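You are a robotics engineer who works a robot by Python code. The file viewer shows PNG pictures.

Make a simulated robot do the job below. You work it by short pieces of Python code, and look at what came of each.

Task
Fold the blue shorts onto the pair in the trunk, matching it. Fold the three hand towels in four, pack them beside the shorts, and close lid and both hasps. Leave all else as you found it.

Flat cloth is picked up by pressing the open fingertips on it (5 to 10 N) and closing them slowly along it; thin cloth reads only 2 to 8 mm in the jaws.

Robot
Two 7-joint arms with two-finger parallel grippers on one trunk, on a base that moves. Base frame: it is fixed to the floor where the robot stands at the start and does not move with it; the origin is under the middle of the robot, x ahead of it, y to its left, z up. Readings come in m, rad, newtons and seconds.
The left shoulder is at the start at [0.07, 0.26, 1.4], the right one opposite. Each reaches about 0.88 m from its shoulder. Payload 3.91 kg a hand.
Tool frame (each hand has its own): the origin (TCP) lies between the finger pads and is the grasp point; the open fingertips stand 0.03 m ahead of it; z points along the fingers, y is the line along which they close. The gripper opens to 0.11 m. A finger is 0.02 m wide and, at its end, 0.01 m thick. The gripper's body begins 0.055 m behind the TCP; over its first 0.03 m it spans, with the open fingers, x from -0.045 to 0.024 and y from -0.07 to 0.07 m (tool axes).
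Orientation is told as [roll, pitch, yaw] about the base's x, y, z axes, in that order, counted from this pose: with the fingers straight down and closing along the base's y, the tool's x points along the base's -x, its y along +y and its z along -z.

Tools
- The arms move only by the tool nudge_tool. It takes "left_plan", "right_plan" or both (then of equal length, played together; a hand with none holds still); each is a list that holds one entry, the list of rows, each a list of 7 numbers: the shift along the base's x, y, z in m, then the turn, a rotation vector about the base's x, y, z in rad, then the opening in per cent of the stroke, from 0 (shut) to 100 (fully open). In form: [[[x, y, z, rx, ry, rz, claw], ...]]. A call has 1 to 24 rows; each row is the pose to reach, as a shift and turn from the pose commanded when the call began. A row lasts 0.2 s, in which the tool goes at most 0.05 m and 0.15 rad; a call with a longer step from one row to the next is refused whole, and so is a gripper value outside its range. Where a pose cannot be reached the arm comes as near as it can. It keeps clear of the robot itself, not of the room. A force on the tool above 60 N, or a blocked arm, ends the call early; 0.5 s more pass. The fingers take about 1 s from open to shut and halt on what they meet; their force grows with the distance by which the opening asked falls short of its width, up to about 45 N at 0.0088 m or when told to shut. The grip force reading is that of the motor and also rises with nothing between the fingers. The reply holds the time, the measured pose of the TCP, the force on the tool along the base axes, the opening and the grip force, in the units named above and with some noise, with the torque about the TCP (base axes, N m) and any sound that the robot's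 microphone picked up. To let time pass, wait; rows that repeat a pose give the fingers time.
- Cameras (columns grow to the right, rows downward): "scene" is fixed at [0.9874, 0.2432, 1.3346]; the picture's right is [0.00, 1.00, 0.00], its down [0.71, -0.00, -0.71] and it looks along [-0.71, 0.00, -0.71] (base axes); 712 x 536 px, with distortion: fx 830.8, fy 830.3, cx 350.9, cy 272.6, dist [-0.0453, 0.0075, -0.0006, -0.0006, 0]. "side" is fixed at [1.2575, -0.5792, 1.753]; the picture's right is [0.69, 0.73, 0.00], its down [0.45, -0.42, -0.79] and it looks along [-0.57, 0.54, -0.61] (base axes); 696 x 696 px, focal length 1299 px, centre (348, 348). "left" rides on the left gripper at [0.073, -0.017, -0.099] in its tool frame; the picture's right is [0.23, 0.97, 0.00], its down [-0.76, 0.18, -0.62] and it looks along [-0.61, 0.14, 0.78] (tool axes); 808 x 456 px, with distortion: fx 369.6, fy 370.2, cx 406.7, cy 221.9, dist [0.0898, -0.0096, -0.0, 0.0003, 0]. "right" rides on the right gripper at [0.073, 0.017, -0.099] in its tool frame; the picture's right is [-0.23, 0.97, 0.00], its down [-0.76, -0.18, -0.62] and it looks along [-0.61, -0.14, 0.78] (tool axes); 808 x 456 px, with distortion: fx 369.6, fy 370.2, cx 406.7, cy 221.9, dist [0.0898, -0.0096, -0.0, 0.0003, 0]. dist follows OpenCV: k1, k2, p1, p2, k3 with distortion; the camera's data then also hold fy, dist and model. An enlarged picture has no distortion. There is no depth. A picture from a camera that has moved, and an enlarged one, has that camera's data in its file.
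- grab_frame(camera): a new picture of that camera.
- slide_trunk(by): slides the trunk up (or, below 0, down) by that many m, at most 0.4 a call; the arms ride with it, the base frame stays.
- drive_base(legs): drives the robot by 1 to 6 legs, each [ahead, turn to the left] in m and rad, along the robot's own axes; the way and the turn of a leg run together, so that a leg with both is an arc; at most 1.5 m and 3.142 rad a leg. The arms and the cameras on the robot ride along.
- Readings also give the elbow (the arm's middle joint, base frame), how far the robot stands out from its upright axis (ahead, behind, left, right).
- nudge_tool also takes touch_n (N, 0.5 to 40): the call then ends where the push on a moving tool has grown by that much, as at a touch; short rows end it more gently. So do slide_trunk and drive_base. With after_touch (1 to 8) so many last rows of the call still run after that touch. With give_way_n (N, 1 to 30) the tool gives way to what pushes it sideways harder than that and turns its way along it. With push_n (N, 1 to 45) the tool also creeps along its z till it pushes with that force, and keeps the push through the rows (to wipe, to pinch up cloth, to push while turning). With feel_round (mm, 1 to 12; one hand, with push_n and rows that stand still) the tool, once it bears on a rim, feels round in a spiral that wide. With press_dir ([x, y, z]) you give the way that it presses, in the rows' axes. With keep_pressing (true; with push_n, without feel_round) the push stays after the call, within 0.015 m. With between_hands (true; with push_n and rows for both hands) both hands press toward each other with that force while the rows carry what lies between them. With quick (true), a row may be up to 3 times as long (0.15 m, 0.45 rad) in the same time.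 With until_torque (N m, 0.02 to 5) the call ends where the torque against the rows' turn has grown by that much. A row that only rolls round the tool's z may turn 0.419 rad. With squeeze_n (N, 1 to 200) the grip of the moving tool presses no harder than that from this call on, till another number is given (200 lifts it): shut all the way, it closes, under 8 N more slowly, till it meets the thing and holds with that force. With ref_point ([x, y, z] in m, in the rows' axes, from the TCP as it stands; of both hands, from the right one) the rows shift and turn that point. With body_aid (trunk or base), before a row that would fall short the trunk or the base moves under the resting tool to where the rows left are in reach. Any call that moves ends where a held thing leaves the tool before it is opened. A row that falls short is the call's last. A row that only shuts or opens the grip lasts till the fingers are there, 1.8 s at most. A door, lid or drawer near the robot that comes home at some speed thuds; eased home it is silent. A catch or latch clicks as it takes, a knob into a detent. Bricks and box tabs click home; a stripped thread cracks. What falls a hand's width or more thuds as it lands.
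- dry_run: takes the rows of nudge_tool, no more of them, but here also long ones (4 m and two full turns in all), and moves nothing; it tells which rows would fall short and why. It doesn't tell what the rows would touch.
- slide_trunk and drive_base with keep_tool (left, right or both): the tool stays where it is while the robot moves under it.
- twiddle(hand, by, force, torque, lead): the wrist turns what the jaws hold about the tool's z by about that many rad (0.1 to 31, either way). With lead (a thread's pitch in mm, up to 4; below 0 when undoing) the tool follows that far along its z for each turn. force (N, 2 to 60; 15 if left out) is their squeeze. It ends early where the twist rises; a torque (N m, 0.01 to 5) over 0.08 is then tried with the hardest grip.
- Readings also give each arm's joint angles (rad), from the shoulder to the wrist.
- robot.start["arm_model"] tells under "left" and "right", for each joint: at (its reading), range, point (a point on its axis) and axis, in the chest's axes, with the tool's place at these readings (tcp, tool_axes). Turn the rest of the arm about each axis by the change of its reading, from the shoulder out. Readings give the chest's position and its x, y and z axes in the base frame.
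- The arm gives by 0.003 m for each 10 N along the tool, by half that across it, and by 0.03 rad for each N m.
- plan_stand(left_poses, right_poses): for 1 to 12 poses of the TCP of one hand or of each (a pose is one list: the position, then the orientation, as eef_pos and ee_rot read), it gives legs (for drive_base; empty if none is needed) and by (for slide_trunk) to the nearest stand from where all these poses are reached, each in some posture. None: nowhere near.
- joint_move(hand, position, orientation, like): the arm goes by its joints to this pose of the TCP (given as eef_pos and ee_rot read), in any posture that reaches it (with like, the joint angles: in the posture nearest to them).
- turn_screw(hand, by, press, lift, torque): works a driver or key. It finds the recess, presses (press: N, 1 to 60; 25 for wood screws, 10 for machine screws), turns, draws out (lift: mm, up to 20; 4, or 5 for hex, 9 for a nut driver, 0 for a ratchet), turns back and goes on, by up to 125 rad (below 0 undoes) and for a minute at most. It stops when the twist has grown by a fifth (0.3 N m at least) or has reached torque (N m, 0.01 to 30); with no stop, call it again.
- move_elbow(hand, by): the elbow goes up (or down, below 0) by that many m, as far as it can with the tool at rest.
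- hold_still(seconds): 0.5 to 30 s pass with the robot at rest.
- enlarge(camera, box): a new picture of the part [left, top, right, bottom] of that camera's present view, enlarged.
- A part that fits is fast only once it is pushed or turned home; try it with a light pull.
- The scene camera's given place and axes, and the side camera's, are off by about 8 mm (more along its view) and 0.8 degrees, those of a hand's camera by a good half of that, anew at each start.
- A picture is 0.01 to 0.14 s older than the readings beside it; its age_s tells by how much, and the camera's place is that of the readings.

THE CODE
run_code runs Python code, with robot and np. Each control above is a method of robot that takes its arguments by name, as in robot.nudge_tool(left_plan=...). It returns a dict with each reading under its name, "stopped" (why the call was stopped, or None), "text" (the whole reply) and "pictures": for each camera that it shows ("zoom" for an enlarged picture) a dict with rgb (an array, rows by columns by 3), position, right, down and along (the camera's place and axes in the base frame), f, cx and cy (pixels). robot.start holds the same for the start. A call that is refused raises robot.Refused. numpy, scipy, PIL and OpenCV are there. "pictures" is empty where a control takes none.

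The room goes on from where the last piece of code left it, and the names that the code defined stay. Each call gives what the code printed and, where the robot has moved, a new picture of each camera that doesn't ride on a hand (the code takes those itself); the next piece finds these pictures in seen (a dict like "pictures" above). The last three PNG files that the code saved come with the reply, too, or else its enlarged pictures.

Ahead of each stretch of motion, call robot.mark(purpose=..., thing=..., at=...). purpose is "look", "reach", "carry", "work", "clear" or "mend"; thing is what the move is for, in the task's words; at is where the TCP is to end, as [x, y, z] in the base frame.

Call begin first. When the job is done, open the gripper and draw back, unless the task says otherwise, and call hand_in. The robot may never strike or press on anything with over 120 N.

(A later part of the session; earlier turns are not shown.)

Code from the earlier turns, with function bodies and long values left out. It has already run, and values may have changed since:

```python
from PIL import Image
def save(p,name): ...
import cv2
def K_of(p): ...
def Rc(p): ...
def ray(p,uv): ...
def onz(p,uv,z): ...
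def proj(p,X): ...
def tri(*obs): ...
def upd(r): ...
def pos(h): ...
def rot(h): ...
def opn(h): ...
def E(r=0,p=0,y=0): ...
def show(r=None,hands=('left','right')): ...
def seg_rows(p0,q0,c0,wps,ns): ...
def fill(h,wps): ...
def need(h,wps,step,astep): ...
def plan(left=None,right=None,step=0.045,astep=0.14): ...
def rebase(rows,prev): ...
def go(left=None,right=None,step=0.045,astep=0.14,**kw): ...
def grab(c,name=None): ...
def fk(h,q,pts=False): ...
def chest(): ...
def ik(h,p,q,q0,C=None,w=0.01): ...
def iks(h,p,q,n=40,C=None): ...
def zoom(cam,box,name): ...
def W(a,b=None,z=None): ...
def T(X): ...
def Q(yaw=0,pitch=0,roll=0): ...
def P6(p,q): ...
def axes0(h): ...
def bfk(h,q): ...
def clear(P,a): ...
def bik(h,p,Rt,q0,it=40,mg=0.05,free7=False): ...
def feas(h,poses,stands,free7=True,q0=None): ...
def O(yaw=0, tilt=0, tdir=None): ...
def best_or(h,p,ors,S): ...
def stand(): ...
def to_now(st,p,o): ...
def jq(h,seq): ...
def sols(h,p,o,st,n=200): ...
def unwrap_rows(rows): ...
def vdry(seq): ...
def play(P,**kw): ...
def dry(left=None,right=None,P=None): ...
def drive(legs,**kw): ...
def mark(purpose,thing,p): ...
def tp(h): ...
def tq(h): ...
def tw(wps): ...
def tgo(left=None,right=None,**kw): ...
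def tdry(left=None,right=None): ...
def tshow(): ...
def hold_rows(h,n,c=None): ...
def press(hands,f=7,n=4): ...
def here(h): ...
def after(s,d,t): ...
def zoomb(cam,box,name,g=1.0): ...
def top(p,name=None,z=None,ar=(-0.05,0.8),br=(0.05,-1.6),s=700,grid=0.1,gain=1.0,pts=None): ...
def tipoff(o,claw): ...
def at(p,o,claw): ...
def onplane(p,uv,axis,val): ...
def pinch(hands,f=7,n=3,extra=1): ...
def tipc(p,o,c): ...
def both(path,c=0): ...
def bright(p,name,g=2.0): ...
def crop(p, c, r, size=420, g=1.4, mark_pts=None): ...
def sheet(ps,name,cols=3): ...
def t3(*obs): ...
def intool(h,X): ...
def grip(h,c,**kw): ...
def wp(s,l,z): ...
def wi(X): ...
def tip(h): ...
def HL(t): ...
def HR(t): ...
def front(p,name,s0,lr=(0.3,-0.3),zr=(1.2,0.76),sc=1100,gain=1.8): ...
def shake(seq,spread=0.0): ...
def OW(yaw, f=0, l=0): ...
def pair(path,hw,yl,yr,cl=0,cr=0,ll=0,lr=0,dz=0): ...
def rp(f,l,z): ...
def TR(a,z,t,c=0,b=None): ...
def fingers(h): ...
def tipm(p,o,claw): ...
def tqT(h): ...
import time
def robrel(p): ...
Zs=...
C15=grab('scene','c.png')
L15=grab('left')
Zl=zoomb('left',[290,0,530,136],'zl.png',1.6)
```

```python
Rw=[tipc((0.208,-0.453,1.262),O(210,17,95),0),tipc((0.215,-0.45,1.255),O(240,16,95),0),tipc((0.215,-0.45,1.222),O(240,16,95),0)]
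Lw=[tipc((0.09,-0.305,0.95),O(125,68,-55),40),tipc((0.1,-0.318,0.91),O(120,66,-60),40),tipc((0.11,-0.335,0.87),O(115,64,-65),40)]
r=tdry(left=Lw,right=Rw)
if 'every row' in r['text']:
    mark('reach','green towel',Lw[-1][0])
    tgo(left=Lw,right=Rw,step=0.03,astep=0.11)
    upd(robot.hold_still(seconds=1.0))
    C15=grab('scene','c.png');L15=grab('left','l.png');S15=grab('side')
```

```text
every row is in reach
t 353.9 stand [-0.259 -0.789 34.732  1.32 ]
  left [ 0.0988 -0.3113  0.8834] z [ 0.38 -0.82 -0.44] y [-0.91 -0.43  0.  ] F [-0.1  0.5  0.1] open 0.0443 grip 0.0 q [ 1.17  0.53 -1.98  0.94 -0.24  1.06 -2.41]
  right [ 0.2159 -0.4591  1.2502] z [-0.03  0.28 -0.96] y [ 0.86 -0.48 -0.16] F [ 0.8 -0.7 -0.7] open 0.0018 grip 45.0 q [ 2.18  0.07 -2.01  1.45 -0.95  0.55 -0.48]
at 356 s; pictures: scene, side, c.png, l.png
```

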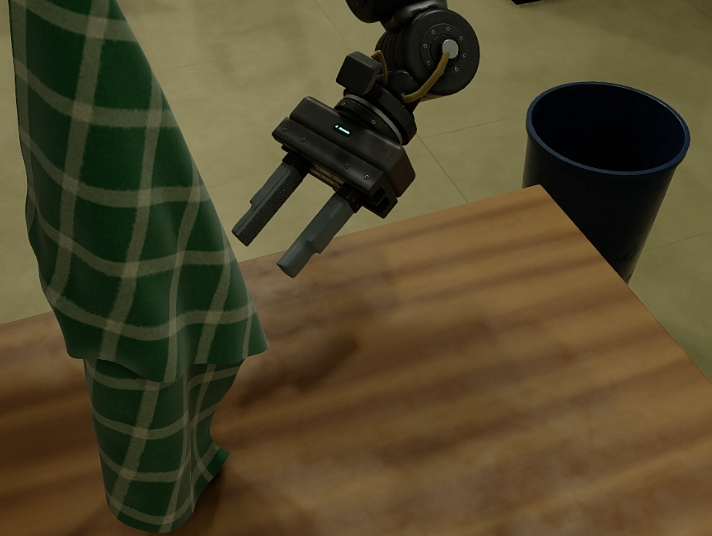

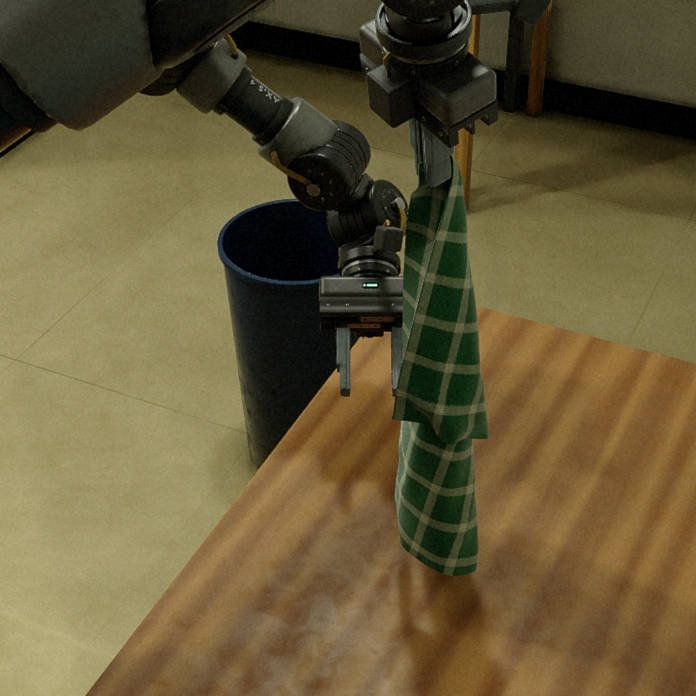

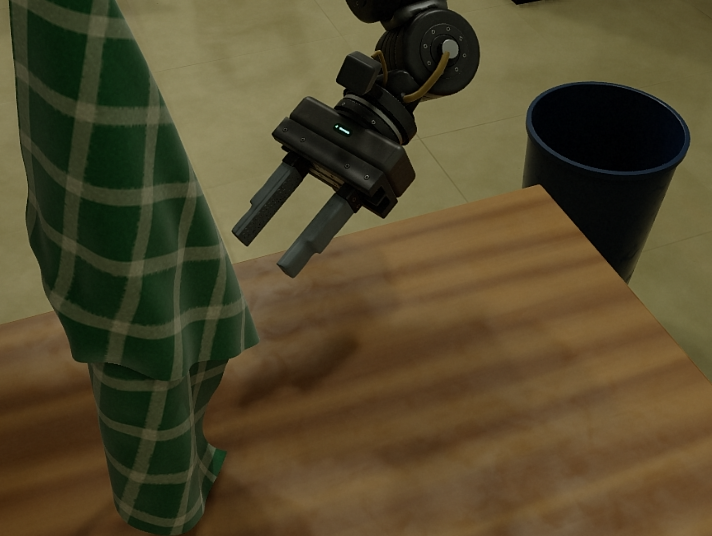

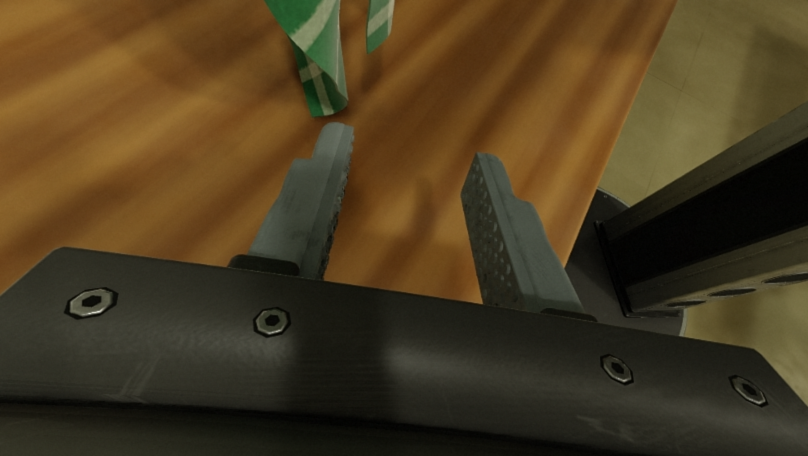

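```python
Zl=zoomb('left',[260,0,480,124],'zl.png',1.6)
Zs=zoomb('side',[340,400,500,560],'zs.png',1.9)
for z in (0.805,0.815,0.825):
    X=onz(L15,(367,53),z);print(T(X),proj(Zs,X).round(0),proj(C15,X).round(0))
```

```text
[ 0.1914 -0.4421  0.805 ] [264. 494.] [175. 413.]
[ 0.1861 -0.432   0.815 ] [262. 429.] [184. 396.]
[ 0.1807 -0.4219  0.825 ] [259. 364.] [194. 379.]
at 358 s; pictures: zl.png, zs.png
```

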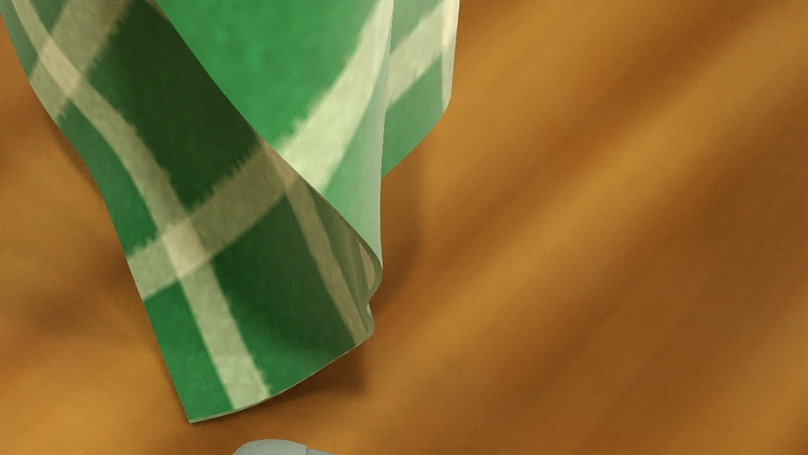

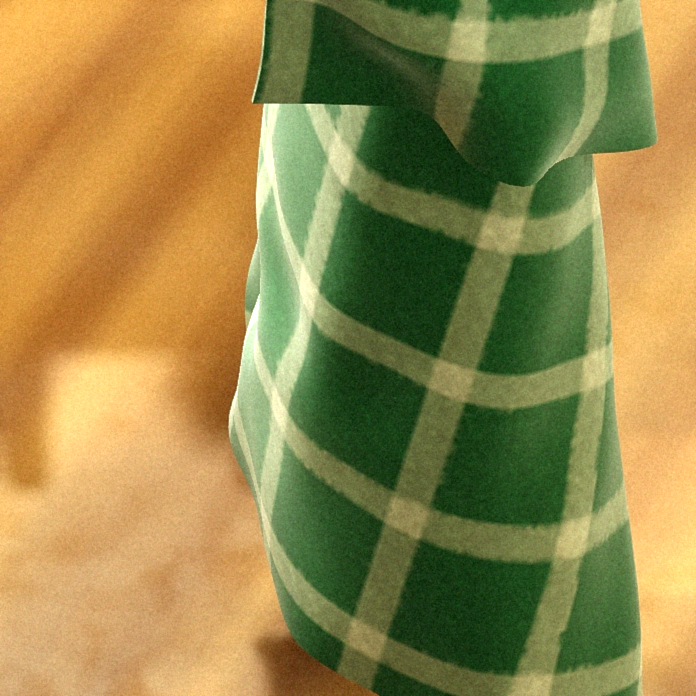

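```python
t3((C15,(258,342)),(L15,(345,80)))
fr=[]
for i in range(8):
    p=grab('left');fr.append(p);time.sleep(0.35)
ims=[np.clip(cv2.resize(p['rgb'][0:130,240:460],None,fx=2,fy=2)*1.5,0,255).astype(np.uint8) for p in fr]
Image.fromarray(np.vstack([np.hstack(ims[:2]),np.hstack(ims[2:4]),np.hstack(ims[4:6]),np.hstack(ims[6:8])])).save('f.png')
C15=grab('scene','c.png')
```

```text
[ 0.1717 -0.3725  0.8427] [0.007, 0.007]
at 358 s; pictures: f.png, c.png
```

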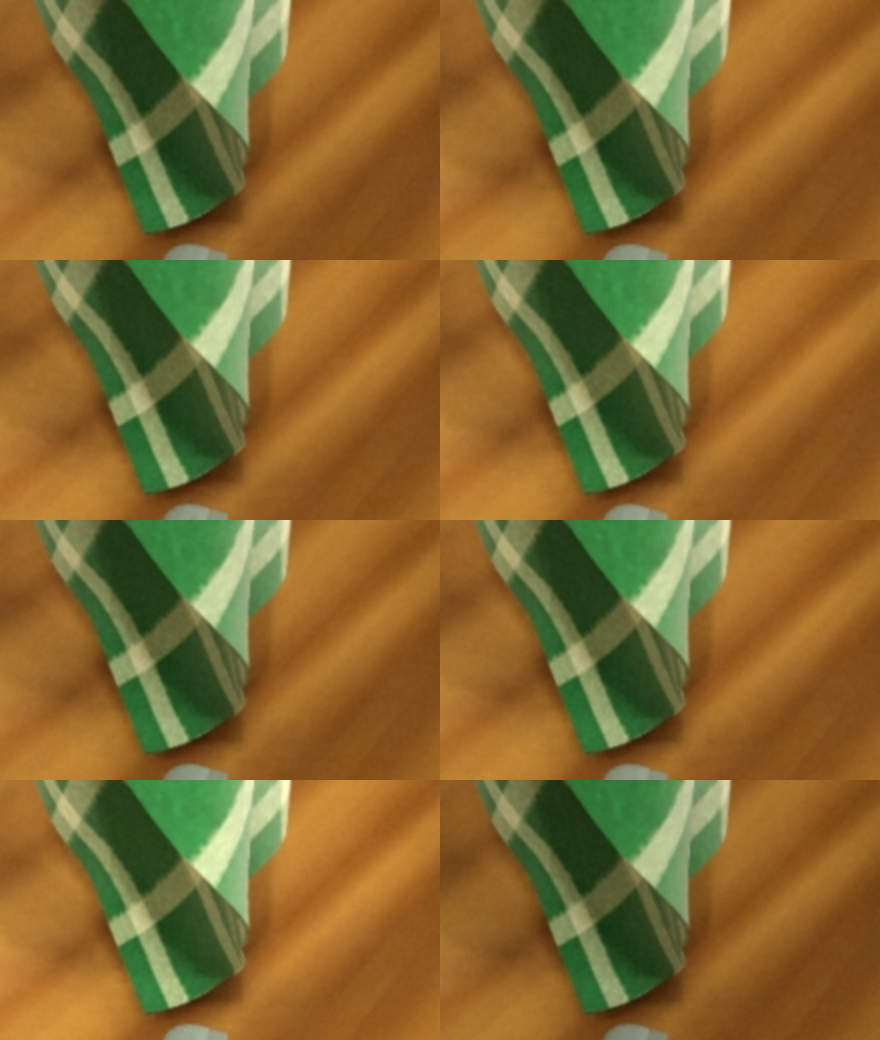

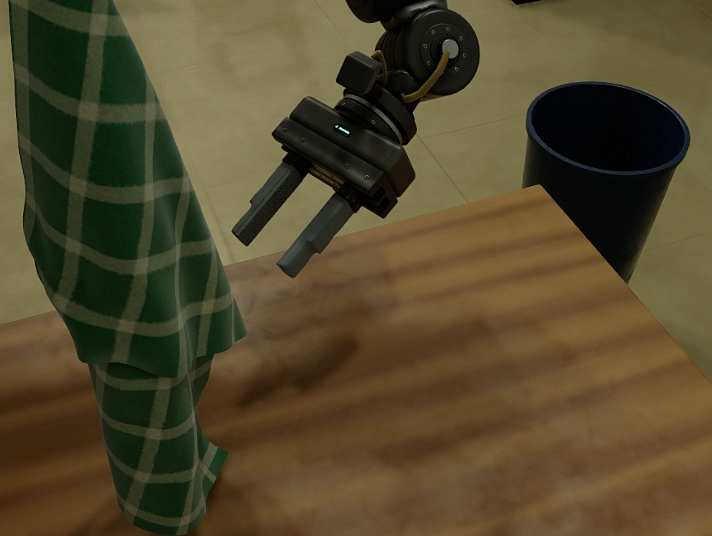

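```python
upd(robot.hold_still(seconds=2.5))
fr=[]
for i in range(6):
    p=grab('left');fr.append(p);time.sleep(0.25)
ims=[np.clip(cv2.resize(p['rgb'][0:130,240:460],None,fx=2,fy=2)*1.5,0,255).astype(np.uint8) for p in fr]
Image.fromarray(np.vstack([np.hstack(ims[:2]),np.hstack(ims[2:4]),np.hstack(ims[4:6])])).save('f.png')
C15=grab('scene');L15=grab('left','l.png');S15=grab('side')
```

```text
at 360 s; pictures: scene, side, f.png, l.png
```

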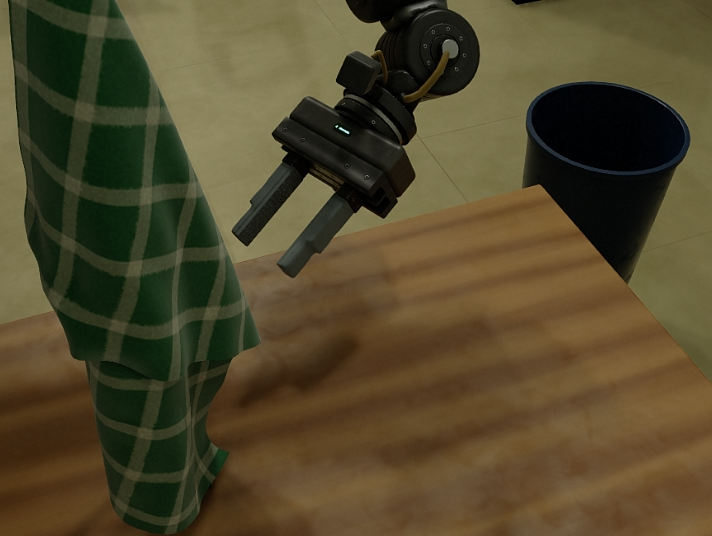

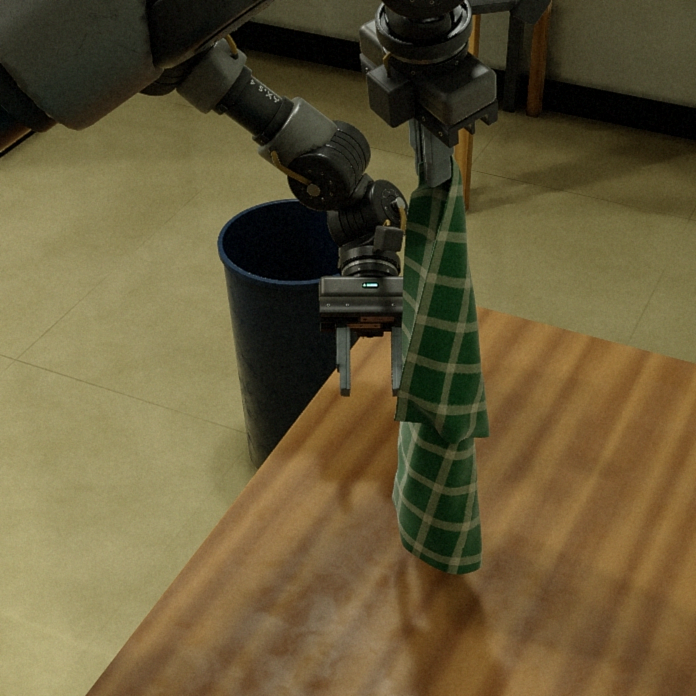

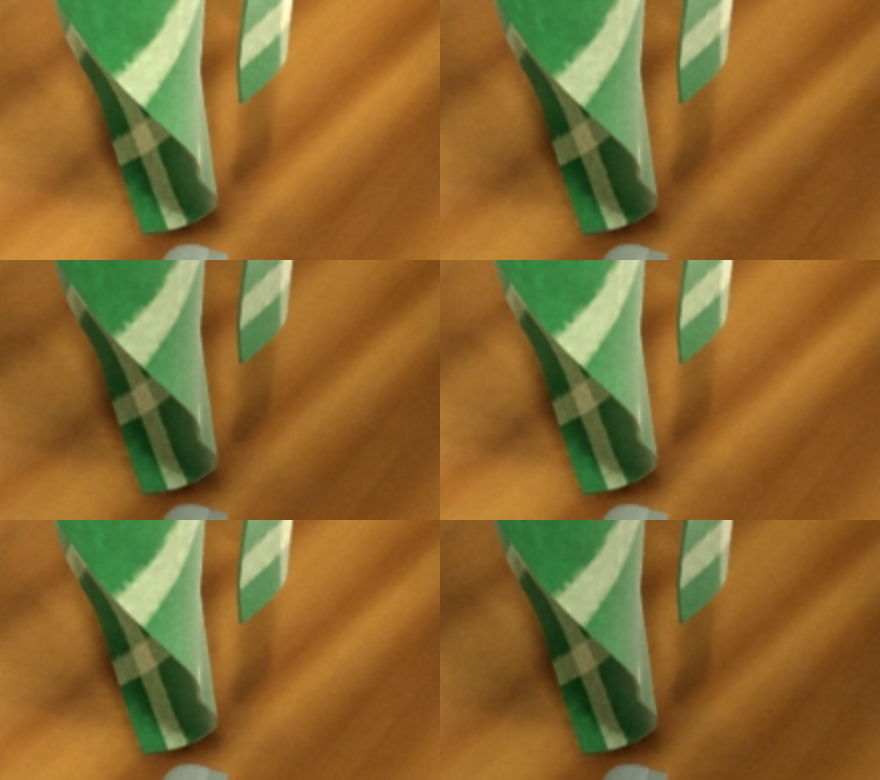

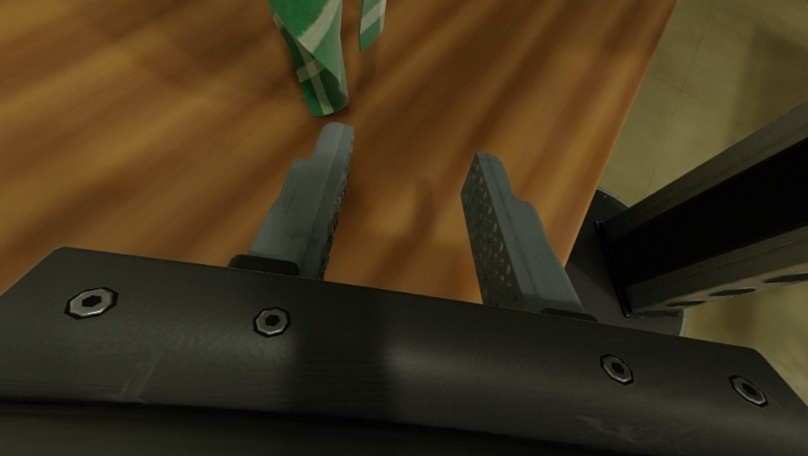

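```python
Zl=zoomb('left',[260,0,480,124],'zl.png',1.6)
Zc=zoomb('scene',[150,290,330,425],'zc.png',2.2)
t3((C15,(260,343)),(L15,(348,100)))
for z in (0.805,0.815,0.825):
    X=onz(L15,(360,51),z);print('D',T(X),proj(S15,X).round(0),proj(C15,X).round(0))
for z in (0.815,0.825):
    X=onz(L15,(383,31),z);print('hem',T(X),proj(S15,X).round(0),proj(C15,X).round(0))
print(T(np.array(L15['position'])))
```

```text
[ 0.1668 -0.3697  0.8346] [0.0065, 0.0065]
D [ 0.1959 -0.4402  0.805 ] [406. 514.] [179. 416.]
D [ 0.1903 -0.4302  0.815 ] [405. 499.] [188. 399.]
D [ 0.1847 -0.4201  0.825 ] [404. 484.] [197. 382.]
hem [ 0.1892 -0.4565  0.815 ] [393. 515.] [154. 408.]
hem [ 0.1837 -0.445   0.825 ] [393. 499.] [165. 391.]
[ 0.0908 -0.2523  0.9923]
at 360 s; pictures: zl.png, zc.png
```

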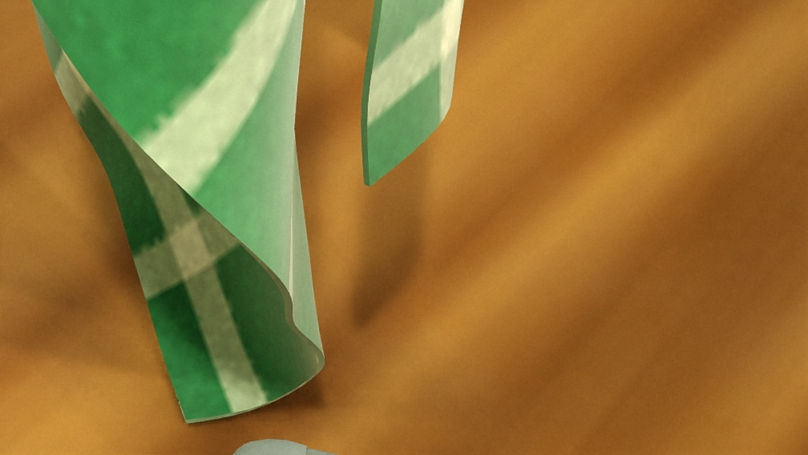

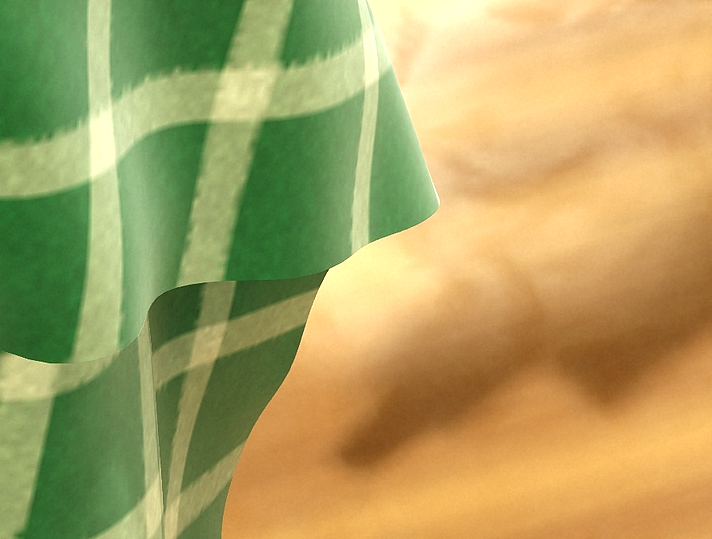

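```python
D=np.array([0.1895,-0.429,0.816]);ps=-48
v=np.array([np.cos(np.radians(ps)),np.sin(np.radians(ps)),0]);lat=np.array([-v[1],v[0],0]);o=O(ps+180,66,ps)
g=D-0.048*v-0.014*lat+[0,0,0.018]
Lw=[tipc(g,o,38)]
r=tdry(left=Lw+[tipc(g+0.07*v,o,38)])
if 'every row' in r['text']:
    mark('reach','green towel',Lw[-1][0])
    tgo(left=Lw,step=0.03)
    L16=grab('left','l.png');Zl2=zoomb('left',[280,20,540,167],'zl.png',1.6)
```

```text
every row is in reach
t 361.3 stand [-0.259 -0.789 34.736  1.32 ]
  left [ 0.1287 -0.3816  0.846 ] z [ 0.61 -0.68 -0.4 ] y [-0.74 -0.67 -0.  ] F [0.4 0.4 0. ] open 0.041 grip 0.0 q [ 0.96  0.56 -1.76  1.18 -0.1   0.59 -2.3 ]
  right [ 0.2153 -0.4583  1.2508] z [-0.03  0.28 -0.96] y [ 0.86 -0.48 -0.16] F [ 0.5 -0.5 -0.7] open 0.0018 grip 45.5 q [ 2.18  0.07 -2.01  1.44 -0.95  0.55 -0.48]
at 362 s; pictures: scene, side, l.png, zl.png
```

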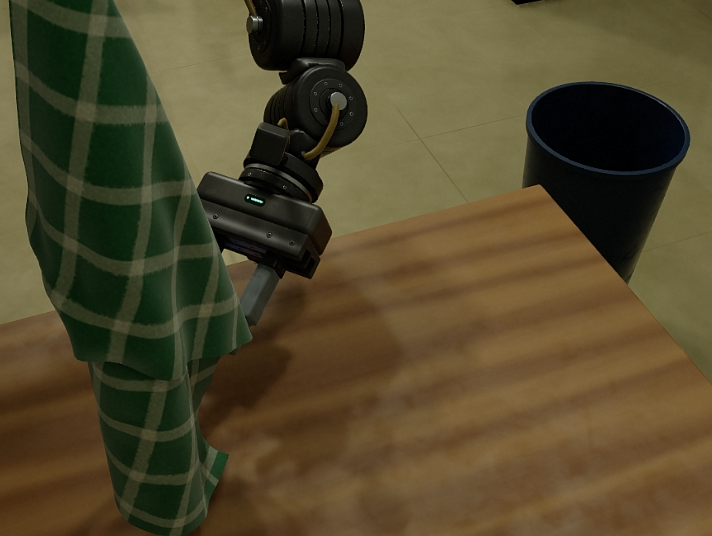

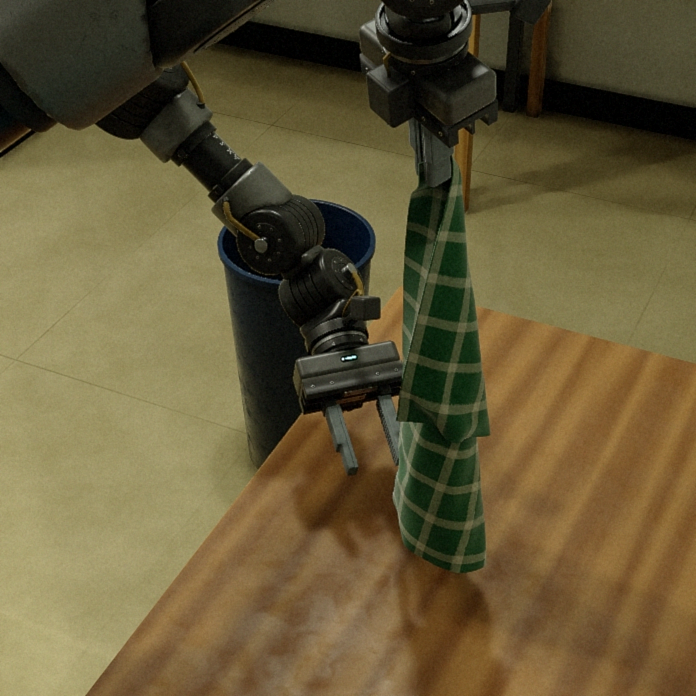

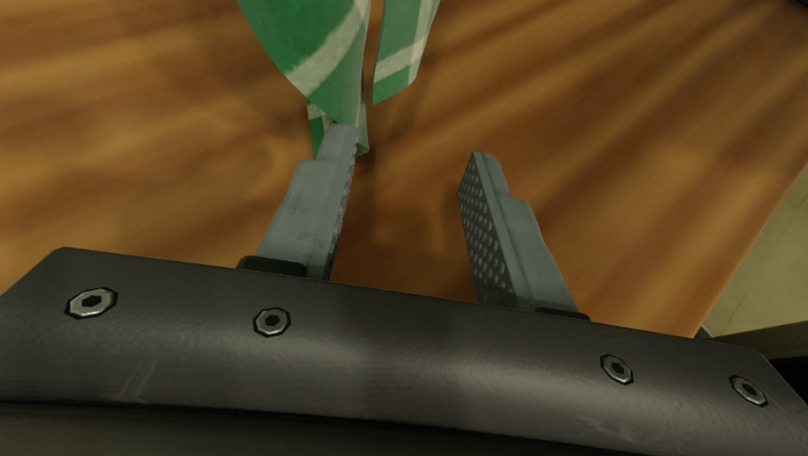

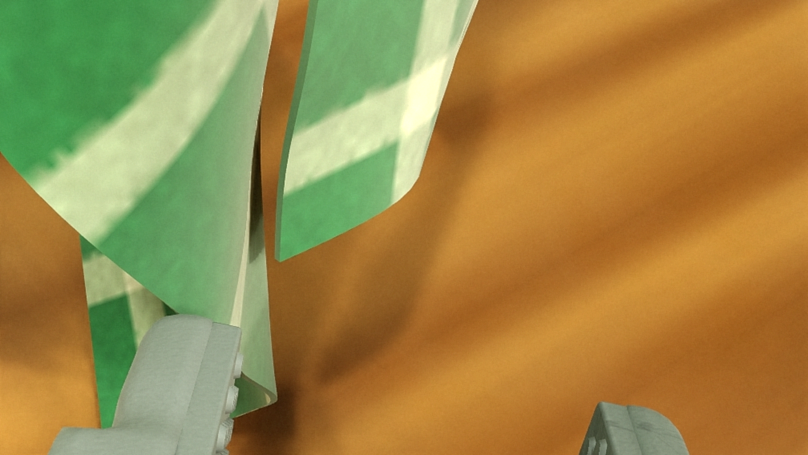

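```python
D=t3((L15,(360,51)),(L16,(373,105)))
def loc(X):
    d=np.array(X)-tip('left');return np.array([d@v,d@lat,X[2]]).round(4)
print('D',loc(D))
H=t3((L15,(381,33)),(L16,(412,82)));print('hem',loc(H))
F=t3((L15,(348,98)),(L16,(368,151)));print('fold low',loc(F))
F2=t3((L15,(300,41)),(L16,(293,72)));print('stripe',loc(F2))
for z in (0.82,0.83,0.84,0.85,0.86,0.87):
    print(z,[loc(T(onz(L16,uv,z))) for uv in ((363,80),(364,100),(366,125))])
```

```text
[ 0.1804 -0.4125  0.8327] [0.0, 0.0]
D [0.0301 0.0177 0.8327]
[ 0.1819 -0.438   0.8302] [0.0012, 0.0012]
hem [0.0501 0.0018 0.8302]
[ 0.2005 -0.4371  0.7599] [0.0003, 0.0003]
fold low [0.0618 0.0161 0.7599]
[ 0.2068 -0.3919  0.8364] [0.001, 0.001]
stripe [0.0325 0.0511 0.8364]
0.82 [array([0.0568, 0.0247, 0.82  ]), array([0.0444, 0.0224, 0.82  ]), array([0.0298, 0.0193, 0.82  ])]
0.83 [array([0.0459, 0.0241, 0.83  ]), array([0.0344, 0.0219, 0.83  ]), array([0.021 , 0.0191, 0.83  ])]
0.84 [array([0.0351, 0.0235, 0.84  ]), array([0.0245, 0.0215, 0.84  ]), array([0.0121, 0.0189, 0.84  ])]
0.85 [array([0.0242, 0.0229, 0.85  ]), array([0.0146, 0.0211, 0.85  ]), array([0.0033, 0.0187, 0.85  ])]
0.86 [array([0.0134, 0.0223, 0.86  ]), array([0.0047, 0.0207, 0.86  ]), array([-0.0055,  0.0185,  0.86  ])]
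0.87 [array([0.0025, 0.0217, 0.87  ]), array([-0.0053,  0.0202,  0.87  ]), array([-0.0144,  0.0183,  0.87  ])]
at 362 s; pictures: none, as the robot has not moved
```

```python
tr=np.array([0.2,-0.46,1.24])
for Y,ti in ((175,45),(160,45),(145,45),(160,55)):
    print(Y,ti,end=' ')
    tdry(right=[tipc(tr,O(205,25,135),0),tipc(tr,O(Y,ti,Y),0)])
```

```text
175 45 every row is in reach
160 45 every row is in reach
145 45 every row is in reach
160 55 every row is in reach
at 362 s; pictures: scene, side
```

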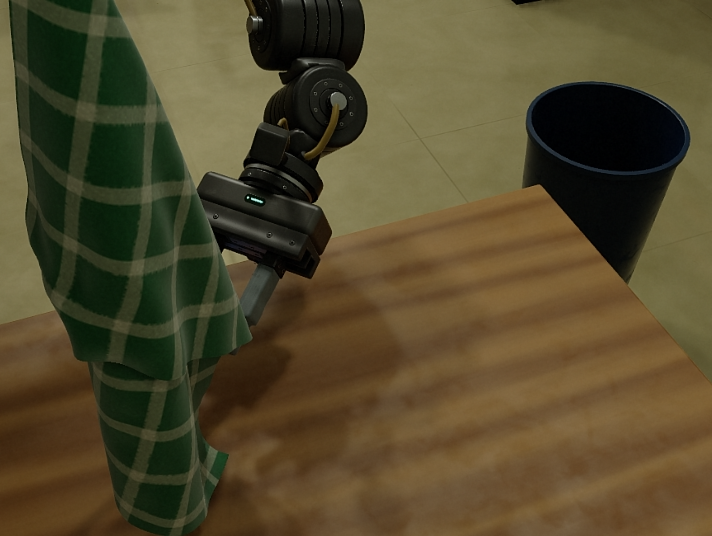

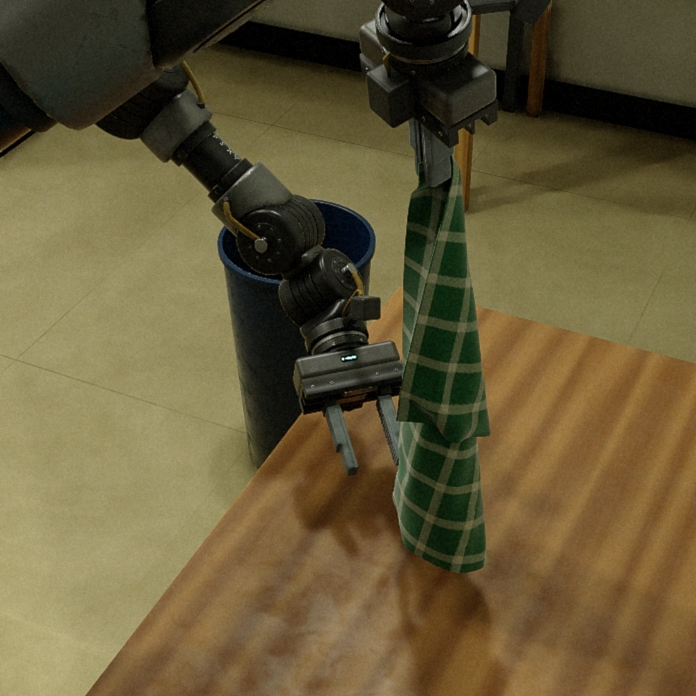

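```python
tr=np.array([0.225,-0.465,1.24]);t0=tip('right')
Rw=[tipc(t0*0.6+tr*0.4,O(215,24,135),0),tipc(t0*0.15+tr*0.85,O(186,41,165),0),tipc(tr,O(175,48,172),0)]
gl=tip('left');g1=np.array([0.135,-0.365,0.875])
Lw=[tipc(gl*0.5+g1*0.5,O(128,66,-52),38),tipc(gl*0.15+g1*0.85,O(125,66,-55),38),tipc(g1,O(124,66,-56),38)]
r=tdry(left=Lw,right=Rw)
if 'every row' in r['text']:
    mark('mend','green towel',Rw[-1][0])
    tgo(left=Lw,right=Rw,astep=0.1)
    upd(robot.hold_still(seconds=1.5))
    L16=grab('left','l.png');C16=grab('scene');S16=grab('side')
```

```text
every row is in reach
t 365.8 stand [-0.259 -0.789 34.732  1.32 ]
  left [ 0.1202 -0.3429  0.8872] z [ 0.51 -0.76 -0.41] y [-0.83 -0.56  0.  ] F [ 0.1  0.3 -0.3] open 0.041 grip 0.1 q [ 1.1   0.58 -1.83  1.12 -0.2   0.81 -2.33]
  right [ 0.2476 -0.4682  1.2598] z [-0.74  0.1  -0.67] y [-0.1  -0.99 -0.04] F [-0.4 -1.2 -1.8] open 0.0018 grip 44.9 q [ 1.95 -0.09 -2.39  0.66 -0.8   1.76  0.39]
at 368 s; pictures: scene, side, l.png
```

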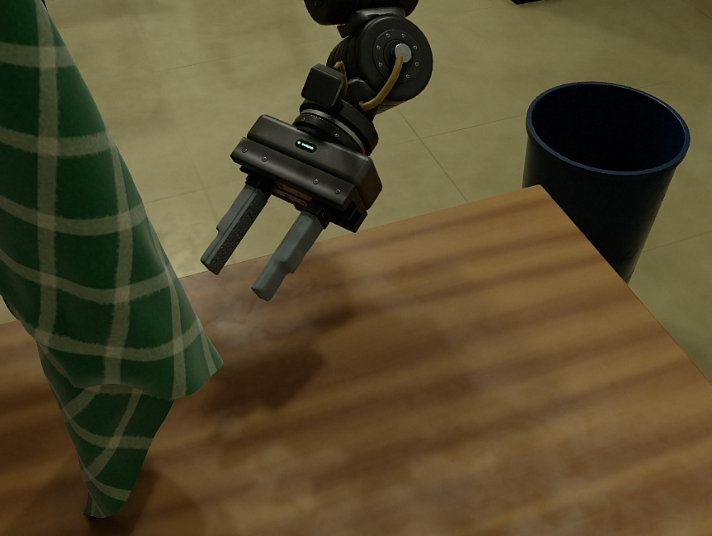

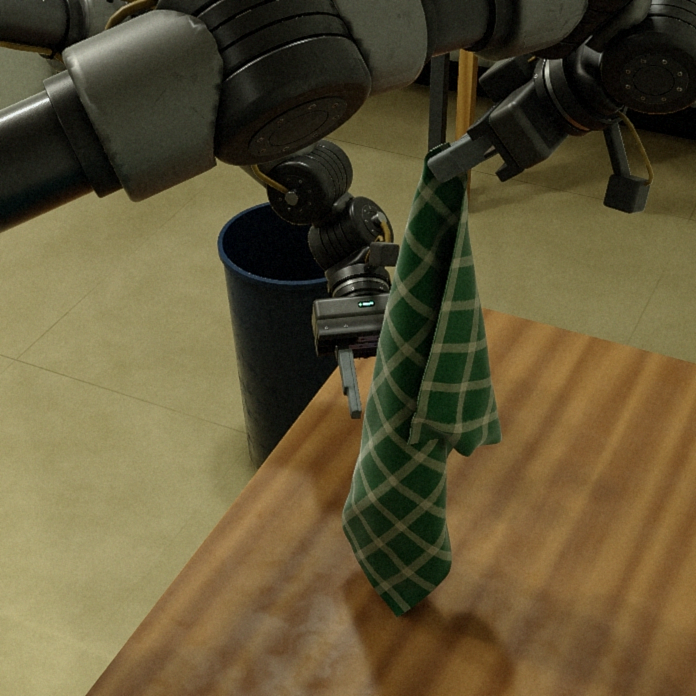

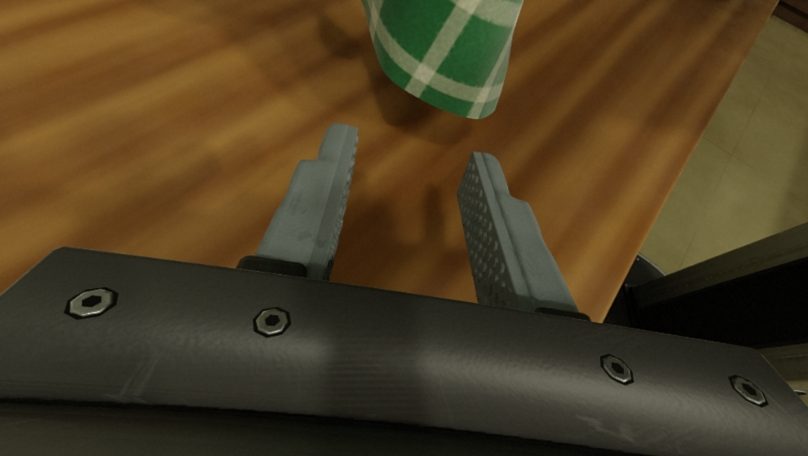

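```python
tr=np.array([0.225,-0.455,1.262]);t0=tip('right')
Rw=[tipc(t0*0.3+tr*0.7,O(190,24,140),0),tipc(tr,O(220,20,145),0),tipc(tr,O(238,20,158),0),tipc(tr,O(243,20,163),0)]
r=tdry(right=Rw)
if 'every row' in r['text']:
    mark('mend','green towel',Rw[-1][0])
    tgo(right=Rw,astep=0.1)
    upd(robot.hold_still(seconds=1.5))
    L16=grab('left','l.png');C16=grab('scene');S16=grab('side')
```

```text
every row is in reach
t 372.6 stand [-0.259 -0.789 34.732  1.321]
  left [ 0.1197 -0.3423  0.887 ] z [ 0.51 -0.76 -0.41] y [-0.83 -0.56  0.  ] F [ 0.3 -0.  -0.3] open 0.041 grip 0.1 q [ 1.1   0.58 -1.83  1.12 -0.2   0.81 -2.33]
  right [ 0.2344 -0.4574  1.2905] z [-0.33  0.1  -0.94] y [ 0.83 -0.43 -0.34] F [ 0.4 -0.5 -1. ] open 0.0018 grip 44.9 q [ 2.23 -0.09 -2.39  1.04 -0.66  1.28 -0.55]
at 375 s; pictures: scene, side, l.png
```

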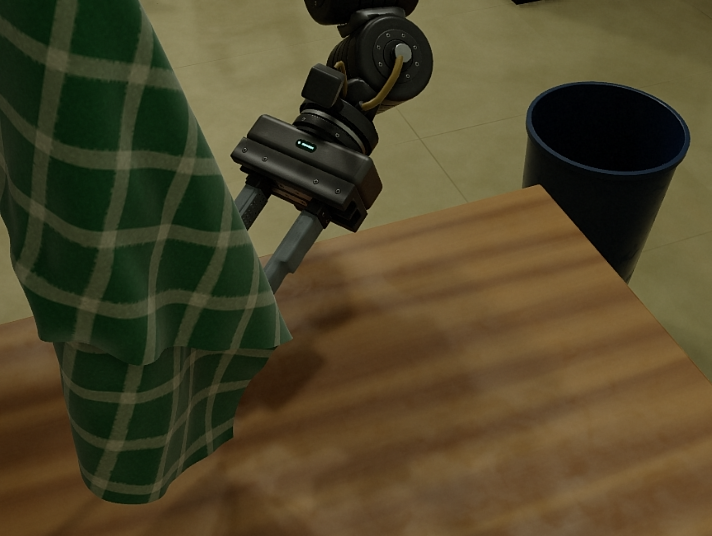

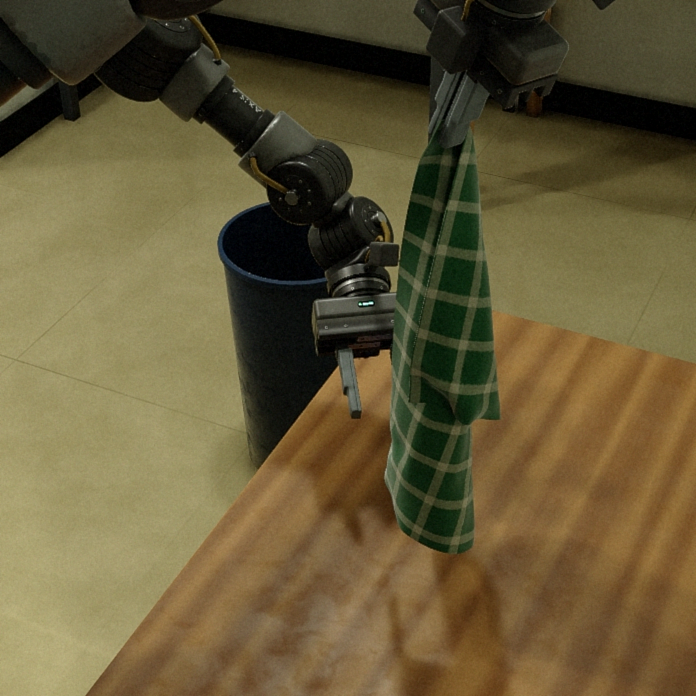

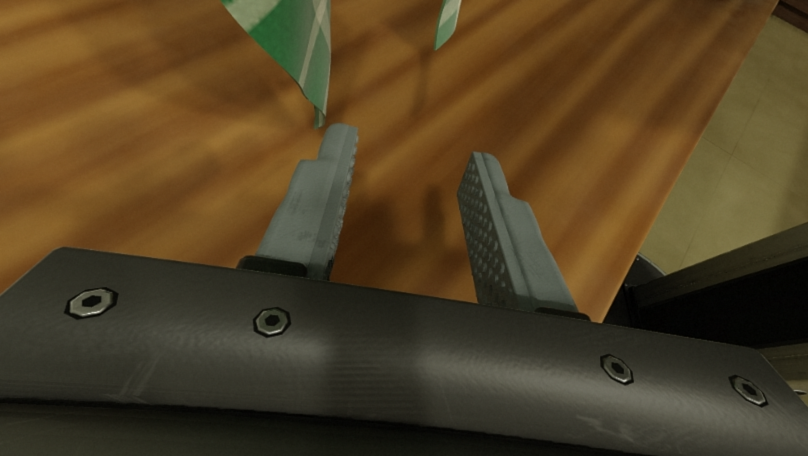

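```python
Dn=T(onz(L16,(435,51),0.872));print(Dn,proj(S16,W(Dn)),T(onz(L16,(453,34),0.87)))
ps=-66
v=np.array([np.cos(np.radians(ps)),np.sin(np.radians(ps)),0]);lat=np.array([-v[1],v[0],0]);o=O(ps+180,66,ps)
print('now',loc(Dn))
g=Dn-0.028*v-0.003*lat+[0,0,0.02]
Lw=[tipc(g,o,42)]
r=tdry(left=Lw+[tipc(g+0.055*v,o,42)])
if 'every row' in r['text']:
    mark('reach','green towel',Lw[-1][0])
    tgo(left=Lw,step=0.03)
    L17=grab('left','l.png');Zl2=zoomb('left',[280,20,540,167],'zl.png',1.6)
```

```text
[ 0.1707 -0.4312  0.872 ] [387.7229 452.5161] [ 0.1734 -0.4517  0.87  ]
now [0.0747 0.0056 0.872 ]
every row is in reach
t 377.4 stand [-0.259 -0.789 34.732  1.321]
  left [ 0.1452 -0.3815  0.9045] z [ 0.37 -0.83 -0.41] y [-0.91 -0.41  0.  ] F [-0.1  0.1 -0.4] open 0.0461 grip 0.0 q [ 1.18  0.46 -1.91  1.04 -0.25  0.92 -2.35]
  right [ 0.2345 -0.4584  1.2901] z [-0.33  0.1  -0.94] y [ 0.83 -0.44 -0.34] F [-0.  -0.9 -1.3] open 0.0018 grip 44.9 q [ 2.23 -0.09 -2.38  1.04 -0.66  1.28 -0.55]
at 378 s; pictures: scene, side, l.png, zl.png
```

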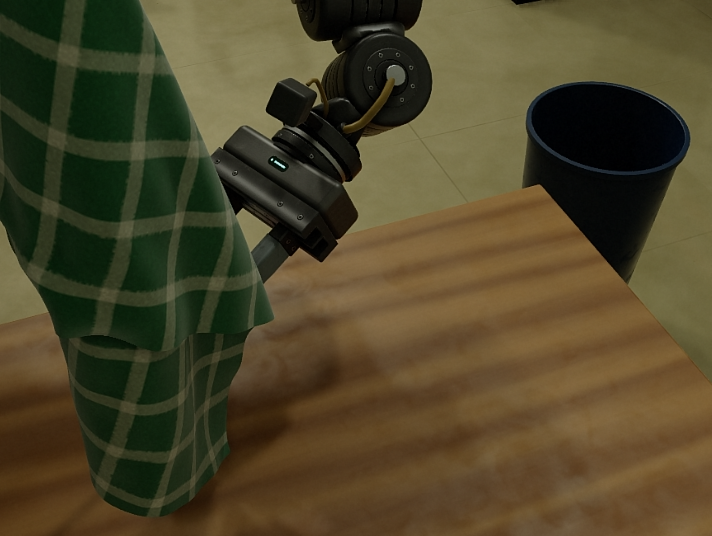

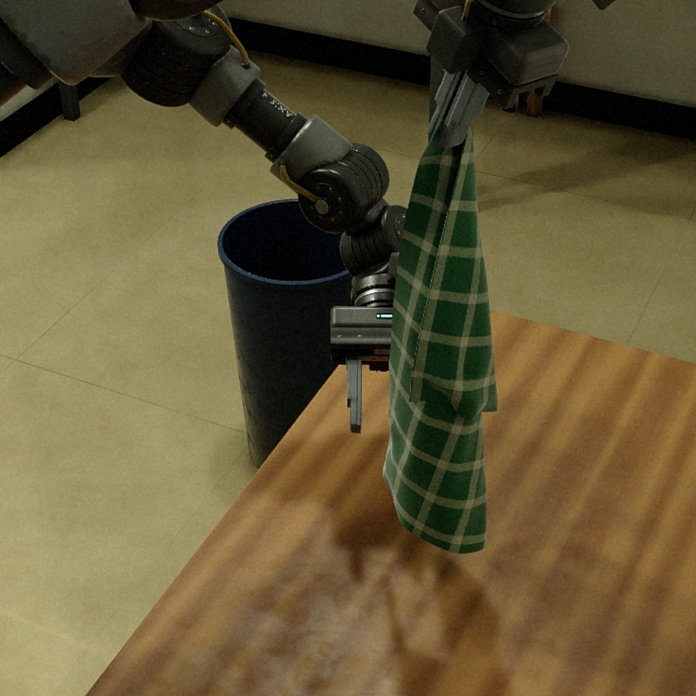

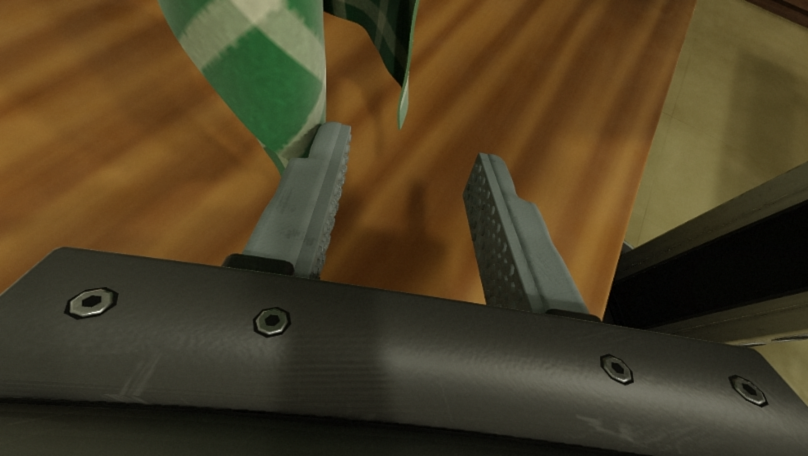

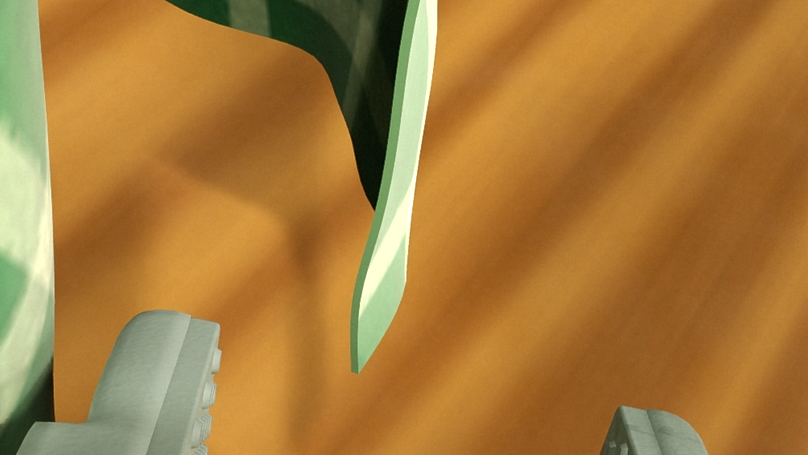

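```python
D=t3((L16,(435,51)),(L17,(401,128)));print(loc(D))
for z in (0.865,0.872,0.88):
    print(z,loc(T(onz(L17,(401,128),z))),loc(T(onz(Zl2,(355,372),z))),loc(T(onz(L16,(435,51),z))))
```

```text
[ 0.179  -0.4522  0.856 ] [0.0015, 0.0015]
[0.051  0.0021 0.856 ]
0.865 [0.0437 0.0017 0.865 ] [0.0349 0.0047 0.865 ] [0.0378 0.0032 0.865 ]
0.872 [0.0374 0.0024 0.872 ] [0.0291 0.0053 0.872 ] [0.0284 0.003  0.872 ]
0.88 [0.0301 0.0033 0.88  ] [0.0224 0.0061 0.88  ] [0.0176 0.0028 0.88  ]
at 378 s; pictures: none, as the robot has not moved
```

```python
g=tip('left')+0.059*v+0.003*lat;g[2]=0.881
mark('reach','green towel',tipc(g,o,0)[0])
tgo(left=[tipc(g,o,38)],step=0.03)
L17=grab('left','l0.png')
mark('work','green towel',tp('left'))
grip('left',0)
L18=grab('left','l.png')
```

```text
t 379.2 stand [-0.259 -0.789 34.736  1.321]
  left [ 0.1721 -0.4348  0.8934] z [ 0.37 -0.84 -0.41] y [-0.92 -0.4   0.  ] F [0.  0.9 0.1] open 0.0432 grip 0.0 q [ 1.14  0.36 -1.89  1.03 -0.24  0.84 -2.33]
  right [ 0.2345 -0.4583  1.29  ] z [-0.33  0.1  -0.94] y [ 0.83 -0.44 -0.34] F [ 0.3 -0.6 -1.2] open 0.0018 grip 44.5 q [ 2.23 -0.09 -2.38  1.04 -0.66  1.28 -0.55]
t 381.2 stand [-0.259 -0.789 34.732  1.321]
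  left [ 0.1723 -0.4343  0.893 ] z [ 0.37 -0.84 -0.4 ] y [-0.92 -0.4   0.  ] F [ 0.3  0.5 -0.2] open 0.0018 grip 45.0 q [ 1.14  0.36 -1.89  1.03 -0.24  0.85 -2.33]
  right [ 0.2345 -0.4583  1.29  ] z [-0.33  0.1  -0.94] y [ 0.83 -0.44 -0.34] F [ 0.2 -0.7 -1.2] open 0.0018 grip 45.6 q [ 2.23 -0.09 -2.38  1.04 -0.66  1.28 -0.55]
at 381 s; pictures: scene, side, l0.png, l.png
```

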